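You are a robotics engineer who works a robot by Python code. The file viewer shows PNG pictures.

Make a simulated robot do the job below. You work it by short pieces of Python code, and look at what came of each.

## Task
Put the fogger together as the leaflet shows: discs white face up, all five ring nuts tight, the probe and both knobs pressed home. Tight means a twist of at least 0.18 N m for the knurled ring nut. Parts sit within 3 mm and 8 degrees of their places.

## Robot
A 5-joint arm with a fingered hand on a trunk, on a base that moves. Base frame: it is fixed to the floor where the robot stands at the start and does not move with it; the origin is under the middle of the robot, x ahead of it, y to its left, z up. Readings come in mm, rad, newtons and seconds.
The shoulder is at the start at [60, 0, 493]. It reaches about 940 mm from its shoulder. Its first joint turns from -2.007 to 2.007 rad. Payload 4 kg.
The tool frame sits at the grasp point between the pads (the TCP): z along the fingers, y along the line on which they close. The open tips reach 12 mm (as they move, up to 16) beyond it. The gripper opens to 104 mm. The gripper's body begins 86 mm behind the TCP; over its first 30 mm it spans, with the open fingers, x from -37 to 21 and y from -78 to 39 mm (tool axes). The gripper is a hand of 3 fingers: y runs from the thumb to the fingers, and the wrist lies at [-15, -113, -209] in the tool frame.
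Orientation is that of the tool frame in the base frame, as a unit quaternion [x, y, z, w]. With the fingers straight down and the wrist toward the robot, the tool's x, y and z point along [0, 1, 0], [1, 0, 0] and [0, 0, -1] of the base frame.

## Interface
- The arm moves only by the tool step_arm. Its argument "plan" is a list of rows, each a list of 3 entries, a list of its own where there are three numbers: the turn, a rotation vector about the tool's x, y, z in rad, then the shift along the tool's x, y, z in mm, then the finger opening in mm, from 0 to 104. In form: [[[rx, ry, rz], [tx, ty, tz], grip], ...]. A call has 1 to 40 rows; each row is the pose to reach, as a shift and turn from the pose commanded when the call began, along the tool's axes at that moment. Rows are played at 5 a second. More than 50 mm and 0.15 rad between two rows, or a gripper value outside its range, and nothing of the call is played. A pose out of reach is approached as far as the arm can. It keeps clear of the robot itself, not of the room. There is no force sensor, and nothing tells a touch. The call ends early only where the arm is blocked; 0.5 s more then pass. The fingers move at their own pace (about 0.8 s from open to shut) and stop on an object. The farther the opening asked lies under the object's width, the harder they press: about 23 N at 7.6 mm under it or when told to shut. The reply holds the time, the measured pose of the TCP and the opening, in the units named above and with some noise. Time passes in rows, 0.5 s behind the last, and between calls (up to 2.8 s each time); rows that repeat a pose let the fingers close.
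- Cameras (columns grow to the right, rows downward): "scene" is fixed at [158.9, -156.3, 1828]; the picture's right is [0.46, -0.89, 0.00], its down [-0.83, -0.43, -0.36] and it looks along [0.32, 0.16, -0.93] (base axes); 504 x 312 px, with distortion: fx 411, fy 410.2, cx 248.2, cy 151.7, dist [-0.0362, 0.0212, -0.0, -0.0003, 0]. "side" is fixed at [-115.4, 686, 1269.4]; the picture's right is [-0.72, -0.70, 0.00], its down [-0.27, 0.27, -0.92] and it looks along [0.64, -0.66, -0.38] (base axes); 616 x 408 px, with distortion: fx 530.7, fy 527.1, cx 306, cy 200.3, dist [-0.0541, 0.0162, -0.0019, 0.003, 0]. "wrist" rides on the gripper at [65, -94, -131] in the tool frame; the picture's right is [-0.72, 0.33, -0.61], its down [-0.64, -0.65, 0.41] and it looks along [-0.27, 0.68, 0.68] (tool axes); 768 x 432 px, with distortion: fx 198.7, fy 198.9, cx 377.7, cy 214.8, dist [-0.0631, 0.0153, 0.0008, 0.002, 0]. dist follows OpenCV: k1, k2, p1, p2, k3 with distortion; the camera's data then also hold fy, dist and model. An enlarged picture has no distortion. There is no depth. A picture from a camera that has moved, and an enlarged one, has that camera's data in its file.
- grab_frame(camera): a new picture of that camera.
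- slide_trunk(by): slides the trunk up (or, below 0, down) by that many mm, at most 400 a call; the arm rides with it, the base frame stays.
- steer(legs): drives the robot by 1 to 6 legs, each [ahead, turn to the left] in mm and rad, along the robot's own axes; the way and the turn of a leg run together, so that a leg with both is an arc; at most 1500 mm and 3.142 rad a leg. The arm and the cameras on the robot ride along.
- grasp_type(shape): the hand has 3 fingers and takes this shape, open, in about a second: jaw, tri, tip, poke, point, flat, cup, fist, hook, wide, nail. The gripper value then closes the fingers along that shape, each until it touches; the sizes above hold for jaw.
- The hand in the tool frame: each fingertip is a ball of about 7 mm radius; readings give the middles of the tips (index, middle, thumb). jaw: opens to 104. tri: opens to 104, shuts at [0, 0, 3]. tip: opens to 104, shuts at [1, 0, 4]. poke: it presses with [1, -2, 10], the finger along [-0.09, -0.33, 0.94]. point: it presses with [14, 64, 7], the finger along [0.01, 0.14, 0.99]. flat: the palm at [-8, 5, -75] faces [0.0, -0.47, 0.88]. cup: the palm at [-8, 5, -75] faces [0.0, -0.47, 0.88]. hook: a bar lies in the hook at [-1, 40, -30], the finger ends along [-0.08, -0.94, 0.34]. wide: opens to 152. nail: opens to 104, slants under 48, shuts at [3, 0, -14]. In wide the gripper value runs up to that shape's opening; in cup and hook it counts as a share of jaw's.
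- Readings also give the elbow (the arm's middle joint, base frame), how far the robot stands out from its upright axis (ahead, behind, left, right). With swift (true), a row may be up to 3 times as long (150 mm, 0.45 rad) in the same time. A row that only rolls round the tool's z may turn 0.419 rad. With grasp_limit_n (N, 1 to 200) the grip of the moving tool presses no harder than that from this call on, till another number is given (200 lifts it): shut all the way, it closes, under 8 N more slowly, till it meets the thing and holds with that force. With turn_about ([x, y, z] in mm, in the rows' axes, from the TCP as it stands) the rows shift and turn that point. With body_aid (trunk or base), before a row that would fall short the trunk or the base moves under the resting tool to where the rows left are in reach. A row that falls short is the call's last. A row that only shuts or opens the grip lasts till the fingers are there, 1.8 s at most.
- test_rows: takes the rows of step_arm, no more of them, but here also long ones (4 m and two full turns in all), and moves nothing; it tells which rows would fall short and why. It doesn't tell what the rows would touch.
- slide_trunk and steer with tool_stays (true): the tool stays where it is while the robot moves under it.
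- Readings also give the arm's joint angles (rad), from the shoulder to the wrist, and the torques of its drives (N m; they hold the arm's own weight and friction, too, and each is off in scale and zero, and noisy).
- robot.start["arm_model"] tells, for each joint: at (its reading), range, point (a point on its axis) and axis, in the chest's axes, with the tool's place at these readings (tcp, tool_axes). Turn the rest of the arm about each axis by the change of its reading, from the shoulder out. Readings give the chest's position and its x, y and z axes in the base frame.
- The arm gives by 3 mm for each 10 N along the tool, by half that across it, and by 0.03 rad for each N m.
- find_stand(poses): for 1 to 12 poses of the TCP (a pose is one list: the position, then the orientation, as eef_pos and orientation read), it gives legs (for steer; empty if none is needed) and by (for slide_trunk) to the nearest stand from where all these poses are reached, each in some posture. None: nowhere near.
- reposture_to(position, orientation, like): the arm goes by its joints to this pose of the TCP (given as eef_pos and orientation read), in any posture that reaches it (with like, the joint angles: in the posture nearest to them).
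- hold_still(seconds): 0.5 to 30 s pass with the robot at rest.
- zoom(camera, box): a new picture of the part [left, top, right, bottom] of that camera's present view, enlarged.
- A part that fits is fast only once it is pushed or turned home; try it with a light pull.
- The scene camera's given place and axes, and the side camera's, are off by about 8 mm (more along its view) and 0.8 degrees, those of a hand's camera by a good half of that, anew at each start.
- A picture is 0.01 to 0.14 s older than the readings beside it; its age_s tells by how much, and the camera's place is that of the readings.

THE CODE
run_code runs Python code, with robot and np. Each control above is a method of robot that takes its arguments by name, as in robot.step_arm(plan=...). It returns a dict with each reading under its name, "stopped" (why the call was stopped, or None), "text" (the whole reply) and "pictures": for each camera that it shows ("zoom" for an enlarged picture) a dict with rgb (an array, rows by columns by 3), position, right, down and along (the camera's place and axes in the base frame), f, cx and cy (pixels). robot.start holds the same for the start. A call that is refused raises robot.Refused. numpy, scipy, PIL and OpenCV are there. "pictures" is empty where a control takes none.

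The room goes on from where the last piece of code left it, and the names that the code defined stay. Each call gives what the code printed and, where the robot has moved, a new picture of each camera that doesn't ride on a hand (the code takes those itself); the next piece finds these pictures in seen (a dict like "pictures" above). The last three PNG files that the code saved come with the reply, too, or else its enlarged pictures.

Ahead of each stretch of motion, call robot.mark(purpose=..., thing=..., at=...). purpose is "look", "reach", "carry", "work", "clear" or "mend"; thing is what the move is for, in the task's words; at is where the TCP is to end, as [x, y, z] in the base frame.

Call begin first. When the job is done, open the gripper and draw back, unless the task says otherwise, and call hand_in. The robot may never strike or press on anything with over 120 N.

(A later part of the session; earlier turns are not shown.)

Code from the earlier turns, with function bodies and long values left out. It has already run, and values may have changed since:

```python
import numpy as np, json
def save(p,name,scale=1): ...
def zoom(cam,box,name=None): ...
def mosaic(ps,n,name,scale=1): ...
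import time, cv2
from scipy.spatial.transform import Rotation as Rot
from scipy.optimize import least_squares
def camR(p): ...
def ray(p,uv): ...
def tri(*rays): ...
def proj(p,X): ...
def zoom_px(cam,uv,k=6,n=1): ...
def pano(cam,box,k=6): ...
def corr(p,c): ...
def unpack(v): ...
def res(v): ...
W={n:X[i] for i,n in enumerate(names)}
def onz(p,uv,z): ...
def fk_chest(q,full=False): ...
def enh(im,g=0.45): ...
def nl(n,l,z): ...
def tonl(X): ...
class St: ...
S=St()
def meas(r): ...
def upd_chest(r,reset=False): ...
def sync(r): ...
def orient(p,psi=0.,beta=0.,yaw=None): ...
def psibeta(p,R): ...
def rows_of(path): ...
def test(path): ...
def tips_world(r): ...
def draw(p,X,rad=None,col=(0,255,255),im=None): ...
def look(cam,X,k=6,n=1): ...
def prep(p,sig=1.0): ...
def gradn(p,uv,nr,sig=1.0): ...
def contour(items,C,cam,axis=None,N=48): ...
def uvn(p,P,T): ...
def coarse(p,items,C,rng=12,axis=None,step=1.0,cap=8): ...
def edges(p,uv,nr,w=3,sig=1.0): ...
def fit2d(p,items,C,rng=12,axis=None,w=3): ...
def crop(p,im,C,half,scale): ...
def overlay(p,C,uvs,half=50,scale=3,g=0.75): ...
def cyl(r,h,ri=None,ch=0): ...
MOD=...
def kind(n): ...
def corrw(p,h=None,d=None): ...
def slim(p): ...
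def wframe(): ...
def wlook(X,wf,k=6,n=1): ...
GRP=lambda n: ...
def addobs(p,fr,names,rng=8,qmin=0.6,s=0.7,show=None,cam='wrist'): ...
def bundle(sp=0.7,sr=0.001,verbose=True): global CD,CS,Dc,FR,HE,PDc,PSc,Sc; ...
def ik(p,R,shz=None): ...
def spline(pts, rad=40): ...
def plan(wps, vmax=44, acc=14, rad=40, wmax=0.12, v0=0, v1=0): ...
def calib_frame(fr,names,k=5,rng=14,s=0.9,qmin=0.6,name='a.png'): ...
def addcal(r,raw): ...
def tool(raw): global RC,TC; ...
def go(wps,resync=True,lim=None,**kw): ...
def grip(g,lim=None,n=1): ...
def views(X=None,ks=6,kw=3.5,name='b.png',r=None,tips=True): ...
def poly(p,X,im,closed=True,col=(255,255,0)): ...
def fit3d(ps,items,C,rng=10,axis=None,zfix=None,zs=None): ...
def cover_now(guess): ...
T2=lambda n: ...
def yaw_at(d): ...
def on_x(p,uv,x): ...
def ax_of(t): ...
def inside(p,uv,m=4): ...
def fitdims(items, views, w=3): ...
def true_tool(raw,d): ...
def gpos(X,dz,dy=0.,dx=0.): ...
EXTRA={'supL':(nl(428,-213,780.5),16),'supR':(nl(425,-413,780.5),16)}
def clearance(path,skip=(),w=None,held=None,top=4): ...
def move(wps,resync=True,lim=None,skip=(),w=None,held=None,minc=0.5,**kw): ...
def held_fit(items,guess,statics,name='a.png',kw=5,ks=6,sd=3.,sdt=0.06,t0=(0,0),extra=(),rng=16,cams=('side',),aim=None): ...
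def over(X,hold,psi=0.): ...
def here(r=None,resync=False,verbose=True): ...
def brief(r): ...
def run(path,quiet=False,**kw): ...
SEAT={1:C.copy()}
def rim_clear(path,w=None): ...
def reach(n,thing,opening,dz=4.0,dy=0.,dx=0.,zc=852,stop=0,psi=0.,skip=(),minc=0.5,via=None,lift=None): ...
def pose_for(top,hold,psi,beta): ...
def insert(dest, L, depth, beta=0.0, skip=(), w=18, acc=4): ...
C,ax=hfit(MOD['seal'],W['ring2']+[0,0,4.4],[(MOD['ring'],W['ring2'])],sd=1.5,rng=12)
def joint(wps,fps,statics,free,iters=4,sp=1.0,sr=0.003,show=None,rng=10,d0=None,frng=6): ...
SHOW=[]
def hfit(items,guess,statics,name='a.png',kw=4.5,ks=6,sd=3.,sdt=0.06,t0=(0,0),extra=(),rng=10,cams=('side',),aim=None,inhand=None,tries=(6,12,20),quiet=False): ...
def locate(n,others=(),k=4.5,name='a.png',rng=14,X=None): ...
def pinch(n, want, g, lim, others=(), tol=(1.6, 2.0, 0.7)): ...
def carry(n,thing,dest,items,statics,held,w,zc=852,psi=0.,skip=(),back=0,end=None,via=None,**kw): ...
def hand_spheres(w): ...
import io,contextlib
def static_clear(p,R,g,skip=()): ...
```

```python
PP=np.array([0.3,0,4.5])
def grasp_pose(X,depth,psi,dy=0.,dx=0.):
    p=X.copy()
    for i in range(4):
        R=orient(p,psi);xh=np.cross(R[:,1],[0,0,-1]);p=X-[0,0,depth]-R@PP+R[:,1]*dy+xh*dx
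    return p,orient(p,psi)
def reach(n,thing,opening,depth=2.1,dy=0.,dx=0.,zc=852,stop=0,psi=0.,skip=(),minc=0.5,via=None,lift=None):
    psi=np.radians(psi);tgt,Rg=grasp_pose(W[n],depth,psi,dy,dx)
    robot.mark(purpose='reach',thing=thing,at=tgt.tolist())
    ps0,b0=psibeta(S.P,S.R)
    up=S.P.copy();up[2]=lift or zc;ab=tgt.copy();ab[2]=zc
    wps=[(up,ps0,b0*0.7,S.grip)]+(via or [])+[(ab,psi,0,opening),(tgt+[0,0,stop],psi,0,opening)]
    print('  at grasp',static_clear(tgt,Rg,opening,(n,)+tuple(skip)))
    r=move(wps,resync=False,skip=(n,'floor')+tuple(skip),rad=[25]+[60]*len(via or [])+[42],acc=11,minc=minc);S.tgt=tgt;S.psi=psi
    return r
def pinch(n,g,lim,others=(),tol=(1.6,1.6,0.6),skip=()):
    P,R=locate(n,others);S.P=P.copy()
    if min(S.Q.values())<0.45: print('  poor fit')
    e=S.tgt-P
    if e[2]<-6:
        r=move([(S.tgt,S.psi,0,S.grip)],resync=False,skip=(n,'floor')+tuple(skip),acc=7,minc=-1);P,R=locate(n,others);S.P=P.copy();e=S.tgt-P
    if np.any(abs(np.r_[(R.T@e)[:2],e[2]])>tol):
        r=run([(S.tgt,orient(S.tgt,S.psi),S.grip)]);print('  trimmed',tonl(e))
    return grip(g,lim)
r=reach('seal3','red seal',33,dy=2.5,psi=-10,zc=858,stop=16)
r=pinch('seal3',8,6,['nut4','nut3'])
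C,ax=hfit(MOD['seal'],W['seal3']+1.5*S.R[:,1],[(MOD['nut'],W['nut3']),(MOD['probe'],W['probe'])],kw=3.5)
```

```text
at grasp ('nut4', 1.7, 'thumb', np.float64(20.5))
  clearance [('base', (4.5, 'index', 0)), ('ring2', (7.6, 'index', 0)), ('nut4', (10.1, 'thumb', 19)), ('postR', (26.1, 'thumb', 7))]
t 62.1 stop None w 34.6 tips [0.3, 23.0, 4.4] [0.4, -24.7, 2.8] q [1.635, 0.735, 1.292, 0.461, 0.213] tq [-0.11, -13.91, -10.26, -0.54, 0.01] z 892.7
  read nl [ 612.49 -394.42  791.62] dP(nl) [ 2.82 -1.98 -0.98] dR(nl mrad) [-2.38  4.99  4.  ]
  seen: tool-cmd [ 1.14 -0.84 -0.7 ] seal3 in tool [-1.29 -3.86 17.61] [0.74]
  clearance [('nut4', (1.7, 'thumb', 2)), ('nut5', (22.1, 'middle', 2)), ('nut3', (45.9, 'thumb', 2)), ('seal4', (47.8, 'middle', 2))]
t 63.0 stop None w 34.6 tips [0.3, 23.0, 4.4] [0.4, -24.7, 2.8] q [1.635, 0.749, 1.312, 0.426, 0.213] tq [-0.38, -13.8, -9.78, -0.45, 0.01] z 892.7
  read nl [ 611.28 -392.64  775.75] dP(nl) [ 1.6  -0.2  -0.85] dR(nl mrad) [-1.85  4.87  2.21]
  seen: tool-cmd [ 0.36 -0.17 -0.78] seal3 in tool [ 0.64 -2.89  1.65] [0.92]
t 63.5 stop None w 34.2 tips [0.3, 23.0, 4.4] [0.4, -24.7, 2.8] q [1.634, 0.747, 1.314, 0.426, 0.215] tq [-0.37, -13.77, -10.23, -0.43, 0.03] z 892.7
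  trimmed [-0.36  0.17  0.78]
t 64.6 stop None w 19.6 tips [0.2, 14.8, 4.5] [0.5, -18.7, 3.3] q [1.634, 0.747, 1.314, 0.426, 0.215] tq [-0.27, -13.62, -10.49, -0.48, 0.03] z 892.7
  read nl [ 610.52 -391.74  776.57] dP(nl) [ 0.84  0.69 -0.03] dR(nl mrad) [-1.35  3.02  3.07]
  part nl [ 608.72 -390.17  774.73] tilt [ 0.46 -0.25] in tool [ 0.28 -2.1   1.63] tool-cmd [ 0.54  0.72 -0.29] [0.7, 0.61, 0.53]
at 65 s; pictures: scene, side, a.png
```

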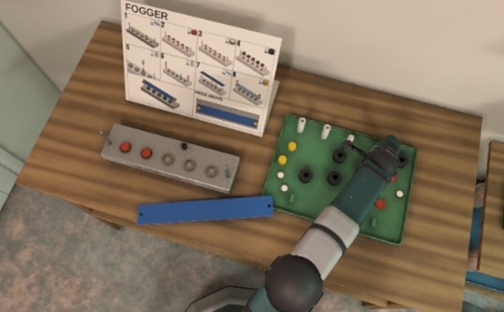

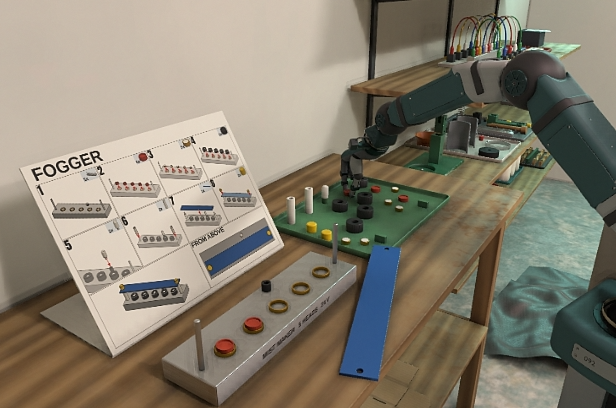

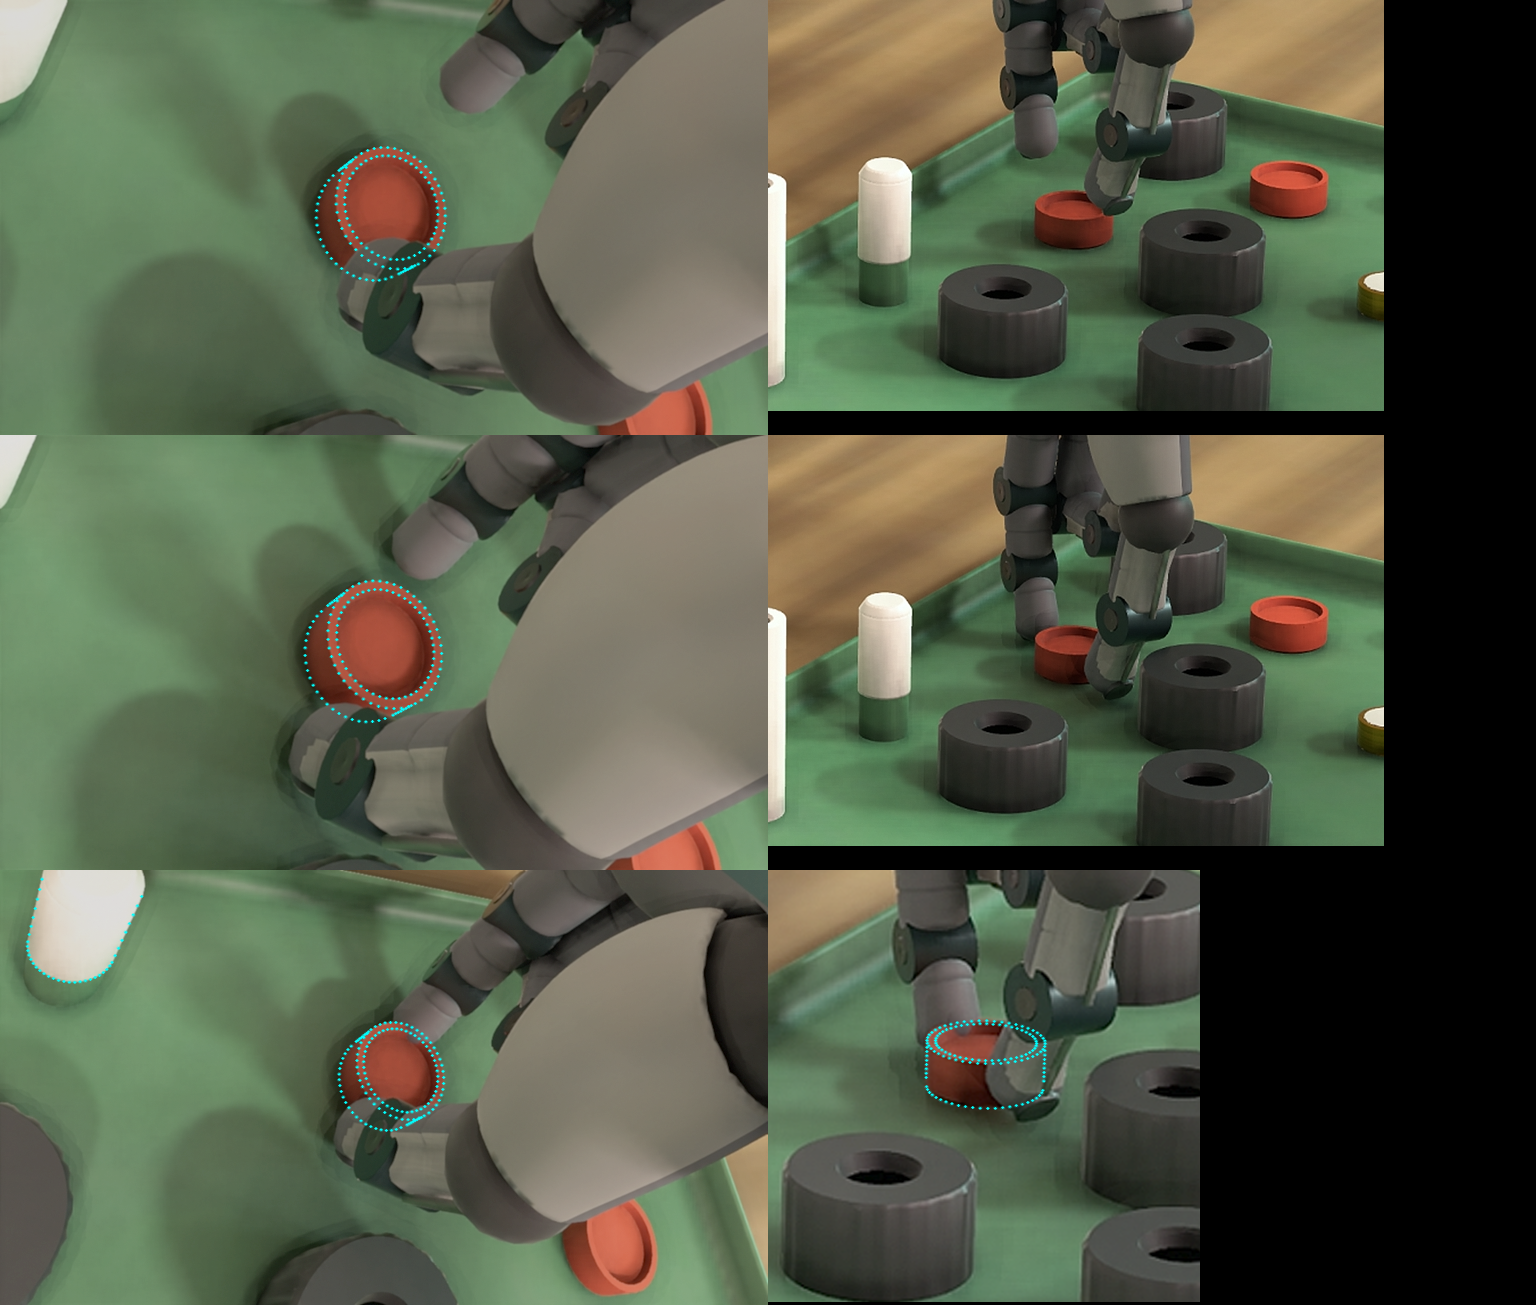

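```python
def seat_seal(n,k,zc=858):
    rn='ring%d'%k;st=[(MOD['ring'],W[rn])]
    C,ax=carry(n,'red seal into ring %d'%k,W[rn]+[0,0,15],MOD['seal'],st,(12.3,12),18,zc=zc,psi=S.psi,end=7,skip=(rn,))
    off=C-10*ax-W[rn];print('off bottom',tonl(off))
    assert np.degrees(np.hypot(*ax[:2]))<6 and np.hypot(*off[:2])<4 and min(S.Q.values())>0.4
    pin=(S.Pv+S.Rv@PP)[2]-(C[2]-10)
    r=insert(W[rn],10,min(2.6,pin-5.3),skip=(rn,))
    C,ax=hfit(MOD['seal'],None,st,inhand=S.hold,tries=(3,6))
    off=C-10*ax-W[rn];print('off bottom',tonl(off))
    assert off[2]<-0.5 and np.hypot(*off[:2])<1.0
    robot.mark(purpose='clear',thing='red seal',at=S.P.tolist())
    r=grip(33)
    C,ax=hfit(MOD['seal'],W[rn]+[0,0,4.5],st,sd=1.5);off=C-W[rn];print('seated',tonl(off));SEAT[k]=C.copy();S.P=S.Pv.copy()
    assert abs(off[2]-4.55)<0.6 and np.degrees(np.hypot(*ax[:2]))<2
seat_seal('seal3',3)
```

```text
clearance [('nut4', (6.2, 'thumb', 0)), ('base', (6.6, 'held', 18)), ('postR', (12.9, 'thumb', 12)), ('nut5', (23.2, 'middle', 0))]
t 69.1 stop None w 11.5 tips [1.9, 7.8, 2.5] [0.3, -12.3, 1.7] q [0.742, 0.278, 1.937, 0.269, 0.222] tq [0.12, -9.25, -9.85, -0.36, 0.02] z 892.6
  read nl [431.44 144.74 819.92] dP(nl) [-0.76 -0.67  0.37] dR(nl mrad) [ 0.78  2.33 -3.36]
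  part nl [425.8  146.8  819.16] tilt [-0.14  2.75] in tool [ 2.24 -3.69  1.01] tool-cmd [-2.15  0.28  0.29] [0.6, 0.23, 0.23]
off bottom [-4.22  1.09  6.2 ]
Traceback (most recent call last):
  File "code45", line 16, in <module>
    seat_seal('seal3',3)
    ~~~~~~~~~^^^^^^^^^^^
  File "code45", line 6, in seat_seal
    assert np.degrees(np.hypot(*ax[:2]))<6 and np.hypot(*off[:2])<4 and min(S.Q.values())>0.4
           ^^^^^^^^^^^^^^^^^^^^^^^^^^^^^^^^^^^^^^^^^^^^^^^^^^^^^^^^^^^^^^^^^^^^^^^^^^^^^^^^^^
AssertionError
at 69 s; pictures: scene, side, a.png
```

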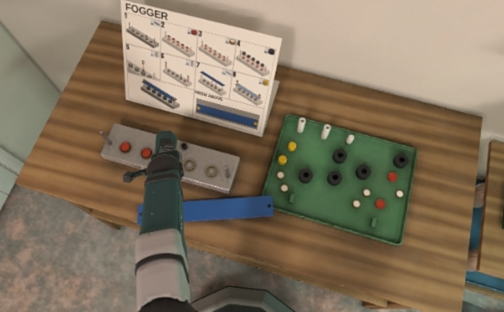

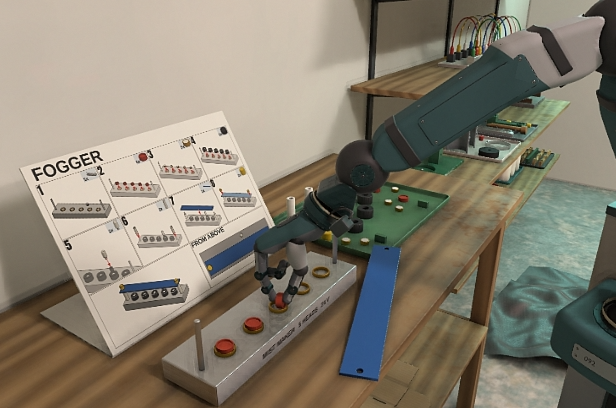

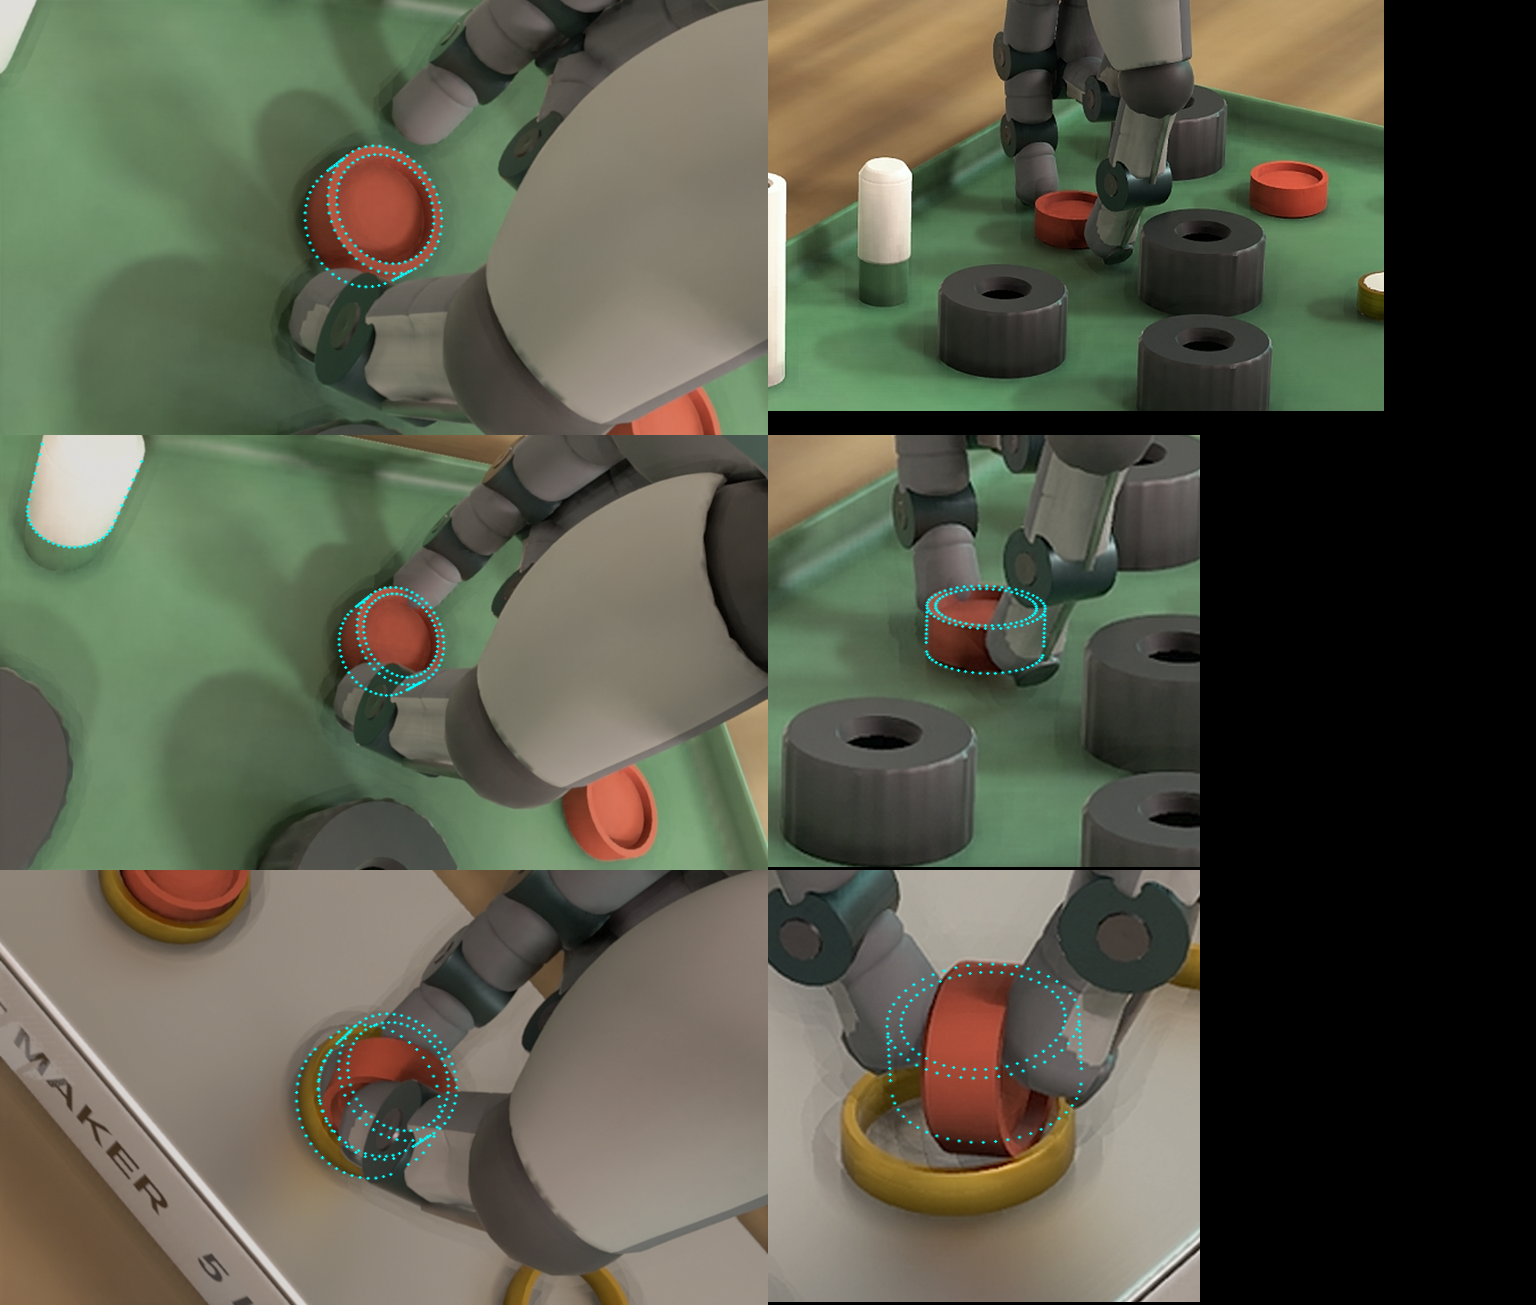

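```python
wf=wframe();Pr,Rr=tool(wf['raw']);d0=np.r_[0,0,0,0.75*(S.P-Pr)]
edge=[('c',12.28,0,'all'),('c',12.15,-10.0,'front'),('s',12.25,-1.5,-8.3)]
res=[]
wp=wlook(S.P,wf,6,2);sp_=look('side',S.P,6,2)
for ang in(80,90,100,110):
  for dz in(2,5):
    a_=S.R@np.array([0,-np.sin(np.radians(ang)),-np.cos(np.radians(ang))])
    k=np.cross([0,0,1],a_);t=k/np.linalg.norm(k)*np.arccos(a_[2]);g=S.P+S.R@[0,0,dz]+5*a_;sh=[]
    d,fr,Q=joint([wp],[sp_],[(MOD['ring'],W['ring3'])],[dict(items=edge,C=g,sd=3,sdt=0.15,t0=t[:2],rng=16)],show=sh,d0=d0,frng=12,iters=5)
    C,ax=fr[0];P,R=true_tool(wf['raw'],d);res.append((sum(Q.values()),C,ax,sh,P,R));print(ang,dz,R.T@(C-5*ax-P),R.T@ax,list(Q.values()))
_,C,ax,sh,P,R=max(res,key=lambda b:b[0]);mosaic(sh,2,'a.png',1.3)
```

```text
80 2 [-0.68  3.83  8.89] [-0.03 -0.98 -0.18] [0.56, 0.33, 0.33]
80 5 [-2.93  5.62 11.21] [ 0.05 -0.99 -0.17] [0.6, 0.35, 0.3]
90 2 [0.98 3.22 4.56] [ 0.01 -1.   -0.01] [0.53, 0.25, 0.27]
90 5 [1.69 0.69 6.9 ] [-0.12 -0.99  0.12] [0.57, 0.2, 0.29]
100 2 [-1.2   1.73  6.25] [ 0.04 -0.98  0.2 ] [0.57, 0.14, 0.28]
100 5 [ 2.14 -1.64  5.5 ] [-0.1  -0.98  0.18] [0.52, 0.25, 0.3]
110 2 [-1.33  2.89  5.82] [-0.04 -0.95  0.29] [0.56, 0.09, 0.33]
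110 5 [0.17 0.09 8.79] [ 0.05 -0.95  0.31] [0.6, 0.27, 0.3]
at 69 s; pictures: a.png
```

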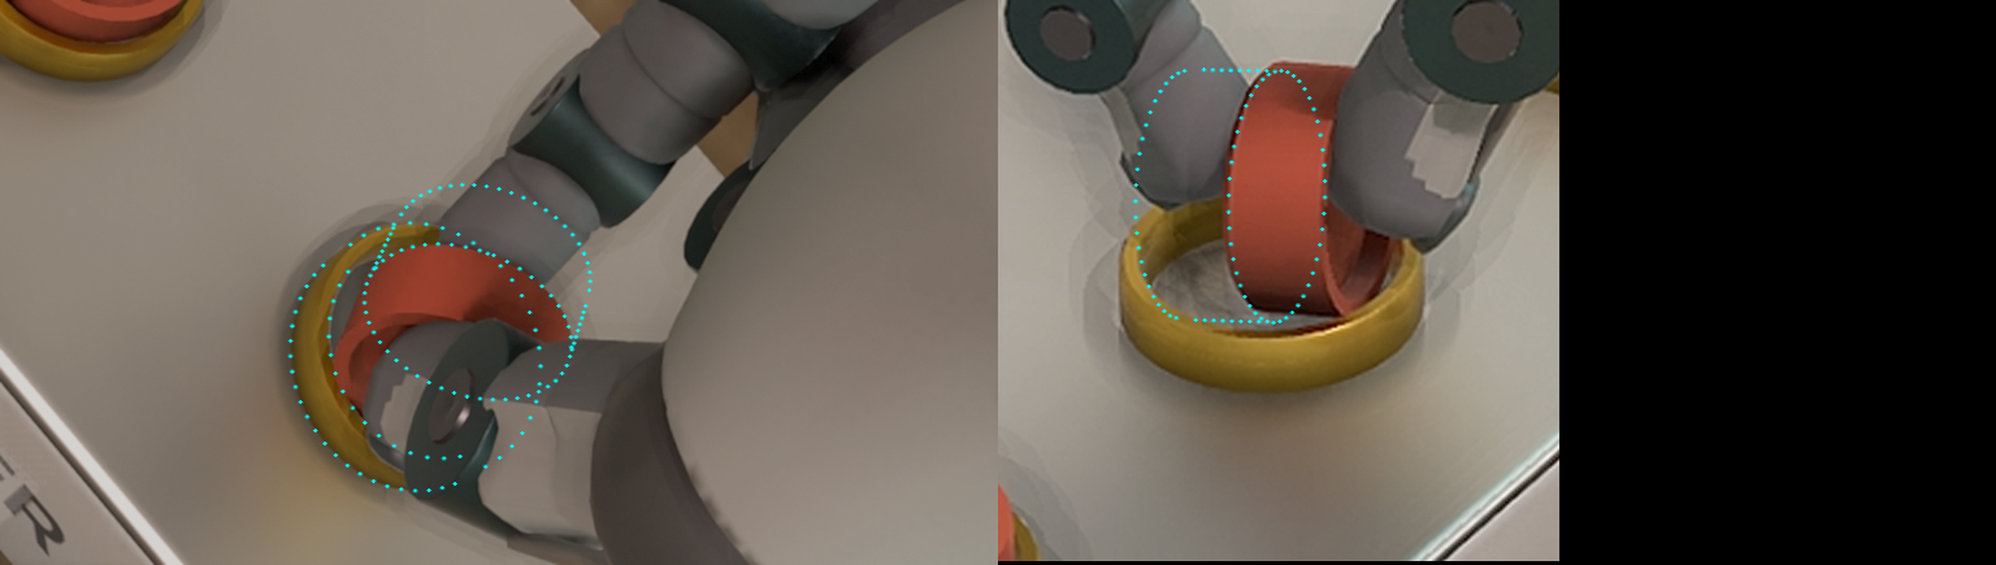

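```python
res=[]
for ang in(85,92,99):
  for c0 in([0,-4,6],[-1,-5.5,7.5],[0,-3,4.5]):
    a_=S.R@np.array([0,-np.sin(np.radians(ang)),-np.cos(np.radians(ang))])
    k=np.cross([0,0,1],a_);t=k/np.linalg.norm(k)*np.arccos(a_[2]);g=S.P+S.R@c0+5*a_;sh=[]
    d,fr,Q=joint([wp],[sp_],[(MOD['ring'],W['ring3'])],[dict(items=MOD['seal'],C=g,sd=3,sdt=0.15,t0=t[:2],rng=14)],show=sh,d0=d0,frng=8,iters=5)
    C,ax=fr[0];P,R=true_tool(wf['raw'],d);res.append((sum(Q.values()),C,ax,sh,P,R));print(ang,R.T@(C-5*ax-P),R.T@ax,list(Q.values()))
_,C,ax,sh,P,R=max(res,key=lambda b:b[0]);mosaic(sh,2,'a.png',1.3)
ce_t=R.T@(C-5*ax-P);ax_t=R.T@ax;print(ce_t,ax_t)
```

```text
85 [-2.33 -3.92  9.51] [ 0.01 -0.99 -0.15] [0.39, 0.5, 0.37]
85 [-2.35 -4.15  9.07] [ 0.05 -0.99 -0.11] [0.4, 0.32, 0.47]
85 [ 1.89 -2.93  6.27] [-0.16 -0.98 -0.08] [0.52, 0.18, 0.59]
92 [-2.95 -3.29  9.59] [ 0.03 -1.   -0.06] [0.62, 0.24, 0.5]
92 [-2.98 -3.23  9.54] [ 0.03 -1.   -0.06] [0.6, 0.25, 0.52]
92 [ 1.63 -4.39  4.92] [-0.01 -1.    0.01] [0.57, 0.19, 0.35]
99 [ 0.47 -2.6   8.14] [-0.03 -0.99  0.12] [0.58, 0.24, 0.29]
99 [ 0.85 -6.25  7.64] [ 0.02 -0.99  0.15] [0.56, 0.24, 0.31]
99 [ 0.8  -3.14  7.16] [-0.03 -0.99  0.14] [0.62, 0.3, 0.28]
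[-2.98 -3.23  9.54] [ 0.03 -1.   -0.06]
at 69 s; pictures: a.png
```

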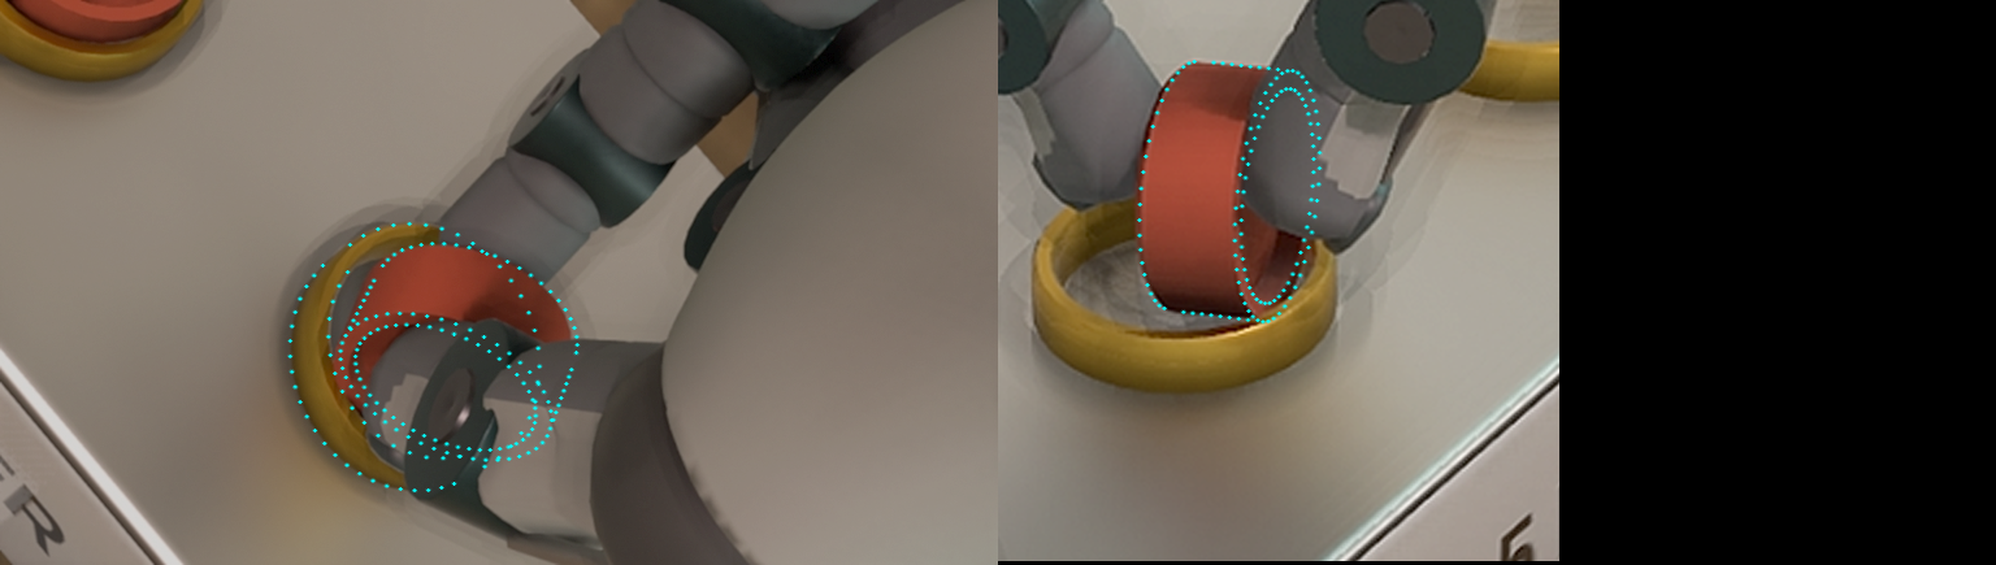

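```python
ZT=760.9
cv0=nl(274.9,168.7,766);cv1=cv0+340*nl(np.sin(np.radians(20.3)),-np.cos(np.radians(20.3)),0)+[0,0,13]
for i,t in enumerate(np.linspace(0.03,0.97,12)): EXTRA['cover%d'%i]=(cv0*(1-t)+cv1*t,29)
S.P=P.copy();be=np.radians(35)
edge_t=np.array([-2.5,0.5,21.5]);spot=nl(312,232,ZT+0.8)
tgt=pose_for(spot,edge_t,0,be);print(tonl(tgt),ik(tgt,orient(tgt,0,be)))
robot.mark(purpose='mend',thing='red seal, rolled on edge in the pinch: lay it down cup up',at=tgt.tolist())
r=move([(S.P+[0,0,30],S.psi,0.05,8),(tgt+[0,0,68],0,be*0.85,8),(tgt,0,be,8)],w=11,held=(12.3,22),skip=('floor','ring3'),resync=False,rad=[15,45],acc=9,vmax=35,wmax=0.1)
a,b=views(S.P+S.R@[0,0,8],9,4.5,tips=False)
```

```text
[318.82 242.09 779.6 ] (array([0.46, 0.6 , 1.47, 1.04, 0.  ]), np.float64(0.008082515824374935))
  clearance [('base', (3.2, 'held', 0)), ('sock', (33.0, 'index', 0)), ('ring2', (33.8, 'held', 0)), ('ring1', (36.3, 'middle', 12))]
t 72.2 stop None w 9.2 tips [0.5, 7.9, 4.1] [0.2, -14.4, 1.5] q [0.463, 0.6, 1.464, 1.044, -0.002] tq [-0.07, -12.32, -9.3, -0.1, 0.0] z 892.7
  read nl [319.75 242.24 780.76] dP(nl) [0.92 0.15 1.16] dR(nl mrad) [-0.72 -0.92 -0.79]
at 72 s; pictures: scene, side, b.png
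```

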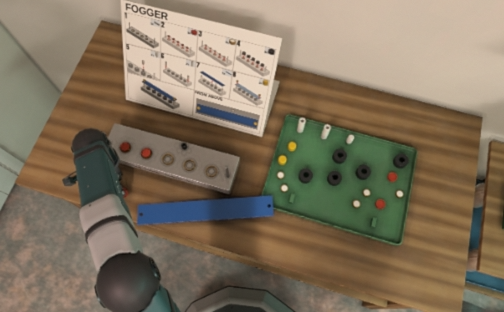

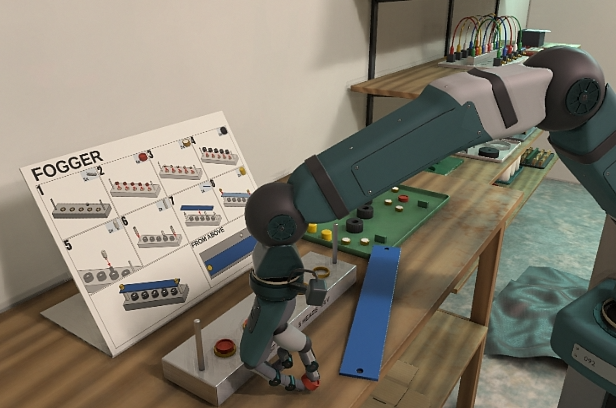

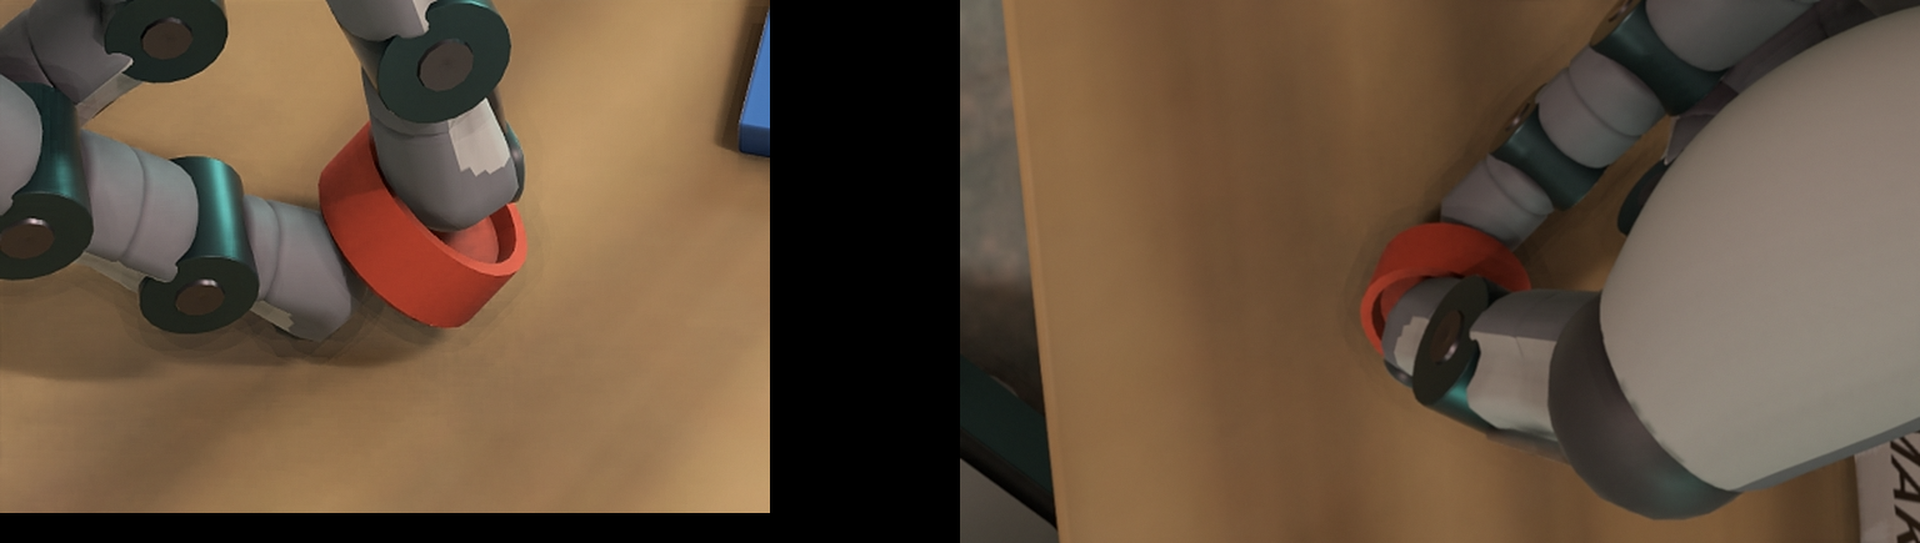

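```python
fw=S.R[:,1]*[1,1,0];fw/=np.linalg.norm(fw);P0_=S.P.copy()
path=[]
for w_,up,f_ in[(18,3,0),(26,6.5,2),(34,9,5),(40,11,9),(40,12,12)]:
    p=P0_+[0,0,up]+fw*f_;path.append((p,orient(p,0,be),w_))
r=run(path);here(r)
a,b=views(spot+12*fw+[0,0,8],8,4,tips=False)
```

```text
t 73.5 stop None w 40.8 tips [0.3, 26.6, 4.8] [-0.5, -27.7, 2.8] q [0.464, 0.621, 1.393, 1.091, -0.003] tq [0.04, -12.31, -9.58, -0.05, -0.01] z 892.7
  read nl [329.3  249.24 791.34] dP(nl) [ 1.86 -1.2  -0.26] dR(nl mrad) [-0.14 -1.09 -2.68]
at 74 s; pictures: scene, side, b.png
```

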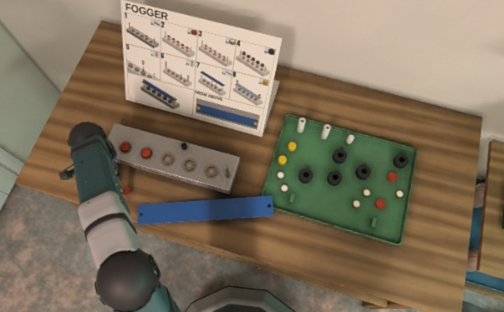

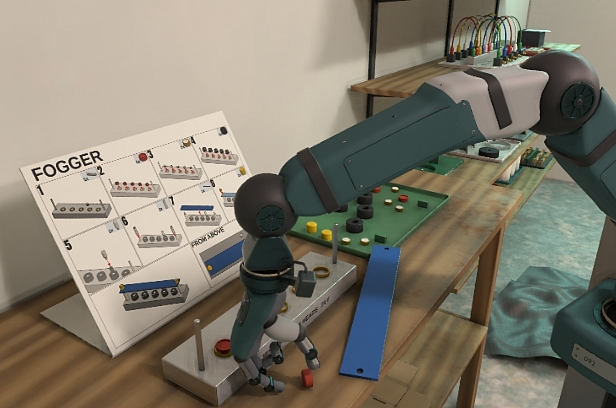

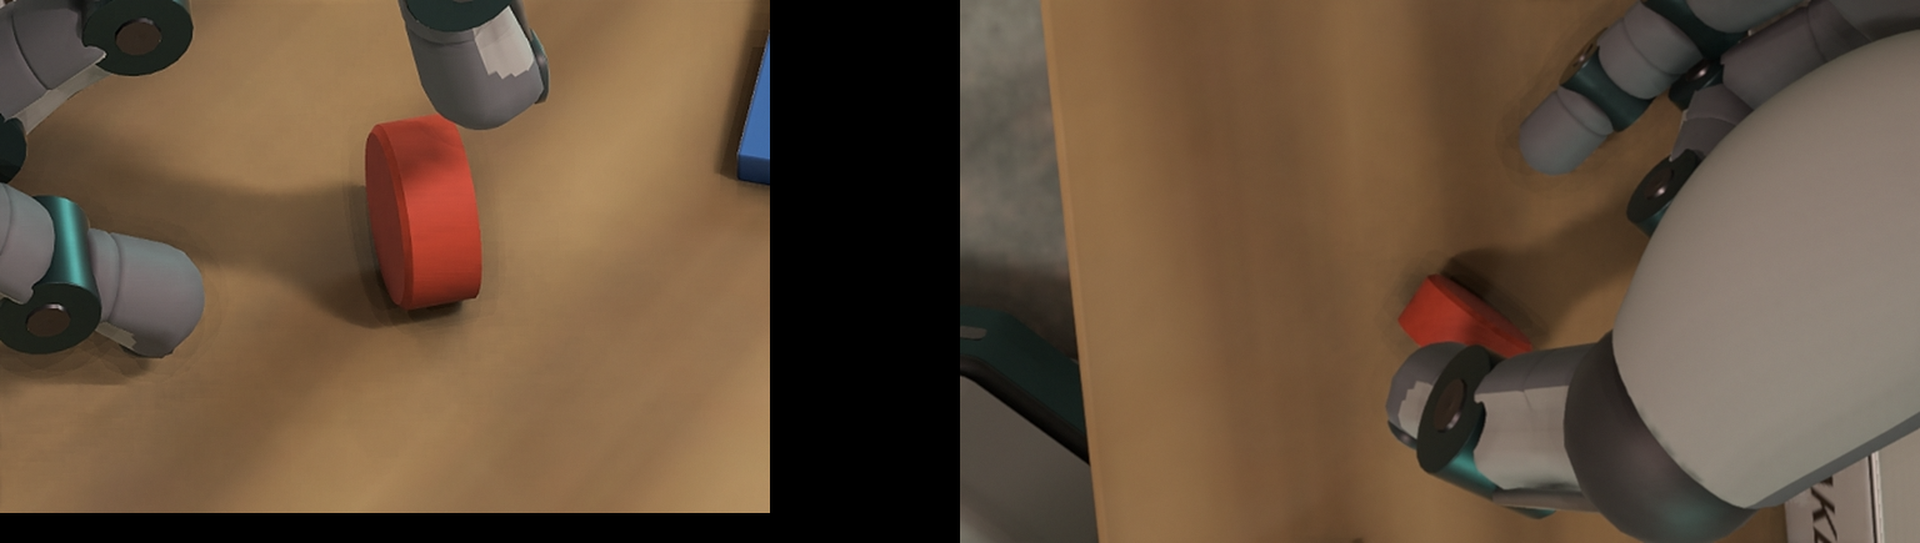

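```python
wf=wframe();Pr,Rr=tool(wf['raw']);d0=np.r_[0,0,0,0.75*(S.P-Pr)]
c0=onz(a,np.array([425,212])/1.25,ZT+12.25);print(tonl(c0))
sp_=look('side',c0,6,2);sc_=look('scene',c0,6,2);wp=wlook(c0,wf,5,2);res=[]
it_=[('c',11.3,-10,'all'),('c',12.25,-9,'front'),('c',12.25,0,'front'),('s',12.25,-1,-8.5)]
for dyaw in(-12,-6,0,6):
    a_=-Rot.from_rotvec([0,0,np.radians(dyaw)]).apply(fw);k=np.cross([0,0,1],a_);t=k/np.linalg.norm(k)*np.pi/2;sh=[]
    d,fr,Q=joint([],[sp_,sc_],[],[dict(items=it_,C=c0+5*a_,sd=[3,3,.5],sdt=0.1,t0=t[:2])],show=sh,frng=8,iters=5)
    C,ax=fr[0];res.append((sum(Q.values()),C,ax,sh));print(dyaw,tonl(C-5*ax),tonl(ax),Q)
_,C,ax,sh=max(res,key=lambda b:b[0]);mosaic(sh,2,'a.png',1.3)
T=S.P+np.array(S.r['fingertips'])@S.R.T;print('thumb',tonl(T[2]),'index',tonl(T[0]),'fw',tonl(fw))
```

```text
[321.64 229.3  773.15]
-12 [323.13 228.37 772.55] [-0.76 -0.64 -0.  ] {(0, 0): 0.28, (1, 0): 0.45}
-6 [322.87 228.84 772.32] [-0.67 -0.74  0.  ] {(0, 0): 0.81, (1, 0): 0.51}
0 [322.86 228.87 772.34] [-0.67 -0.74  0.  ] {(0, 0): 0.81, (1, 0): 0.49}
6 [322.86 228.87 772.34] [-0.67 -0.74  0.  ] {(0, 0): 0.81, (1, 0): 0.48}
thumb [310.34 233.18 805.19] index [340.91 263.9  772.41] fw [ 0.72  0.7  -0.  ]
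at 74 s; pictures: a.png
```

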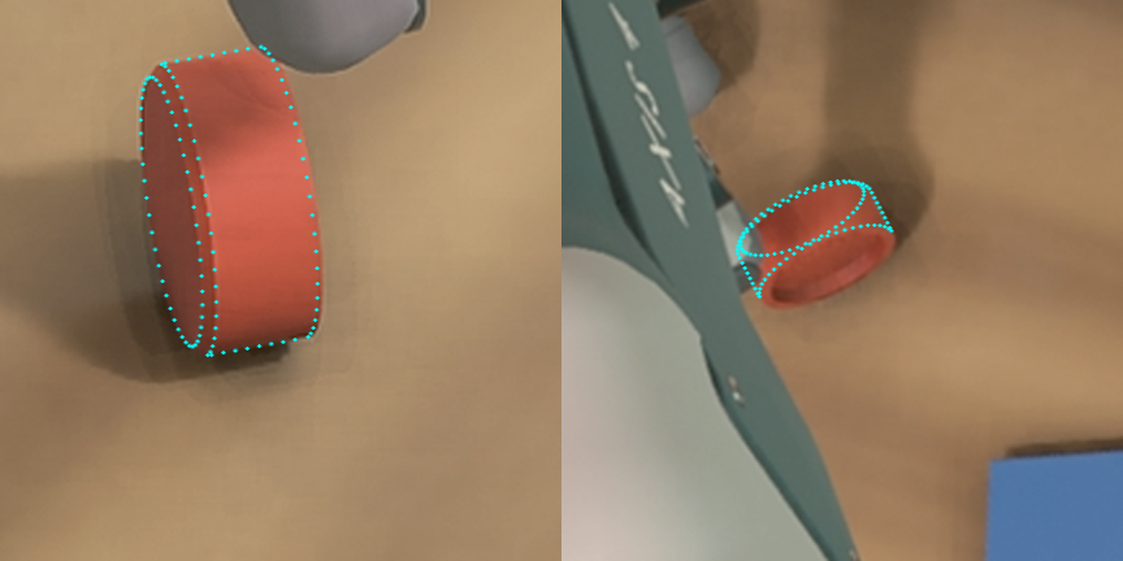

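```python
c0=C-5*ax;fwd=-ax*[1,1,0];fwd/=np.linalg.norm(fwd);sd_=np.cross([0,0,1],fwd)
for i,s_ in enumerate((-7,0,7)): EXTRA['edge%d'%i]=(c0+sd_*s_+[0,0,12.3-(2 if s_ else 0)],5.3)
th=c0-fwd*(5+8+4);th[2]=c0[2]+9.5
pre=pose_for(th,np.array([0,-27.7,4]),0,0);print(tonl(pre))
robot.mark(purpose='mend',thing='red seal: tip it onto its bottom',at=(pre+fwd*17).tolist())
mid=pre+[0,0,13]
path=plan([(mid,0,np.radians(16),40),(pre,0,0,40)],vmax=25,acc=8,wmax=0.1,rad=6);c=clearance(path,('floor',))
for i in range(3): del EXTRA['edge%d'%i]
assert c[0][1][0]>0.5
r=run(path);here(r)
a,b=views(c0,8,4,tips=False,name='a.png')
r=move([(pre+fwd*17,0,0,40)],resync=False,skip=('floor',),vmax=5,acc=4)
a,b=views(c0+fwd*12,8,4,tips=False)
```

```text
[331.85 234.98 785.82]
  clearance [('edge1', (3.0, 'thumb', 9)), ('edge0', (4.4, 'thumb', 9)), ('edge2', (4.5, 'thumb', 9)), ('base', (15.7, 'middle', 0))]
t 75.8 stop None w 41.6 tips [0.3, 26.6, 4.8] [-0.5, -27.7, 2.8] q [0.49, 0.283, 2.033, 0.183, -0.003] tq [-0.21, -8.76, -9.53, -0.4, 0.05] z 892.7
  read nl [333.67 234.29 786.03] dP(nl) [ 1.82 -0.7   0.22] dR(nl mrad) [-2.62  1.68 -2.42]
  clearance [('base', (15.8, 'index', 4)), ('cover0', (32.6, 'thumb', 0)), ('ring1', (33.9, 'middle', 4)), ('cover1', (51.5, 'thumb', 0))]
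t 77.2 stop None w 41.6 tips [0.3, 26.6, 4.8] [-0.5, -27.7, 2.8] q [0.487, 0.325, 1.97, 0.204, 0.0] tq [-0.18, -9.74, -8.87, -0.52, 0.02] z 892.7
  read nl [345.4  247.72 786.3 ] dP(nl) [2.13 0.15 0.49] dR(nl mrad) [-3.74  2.95 -3.22]
at 77 s; pictures: scene, side, a.png, b.png
```

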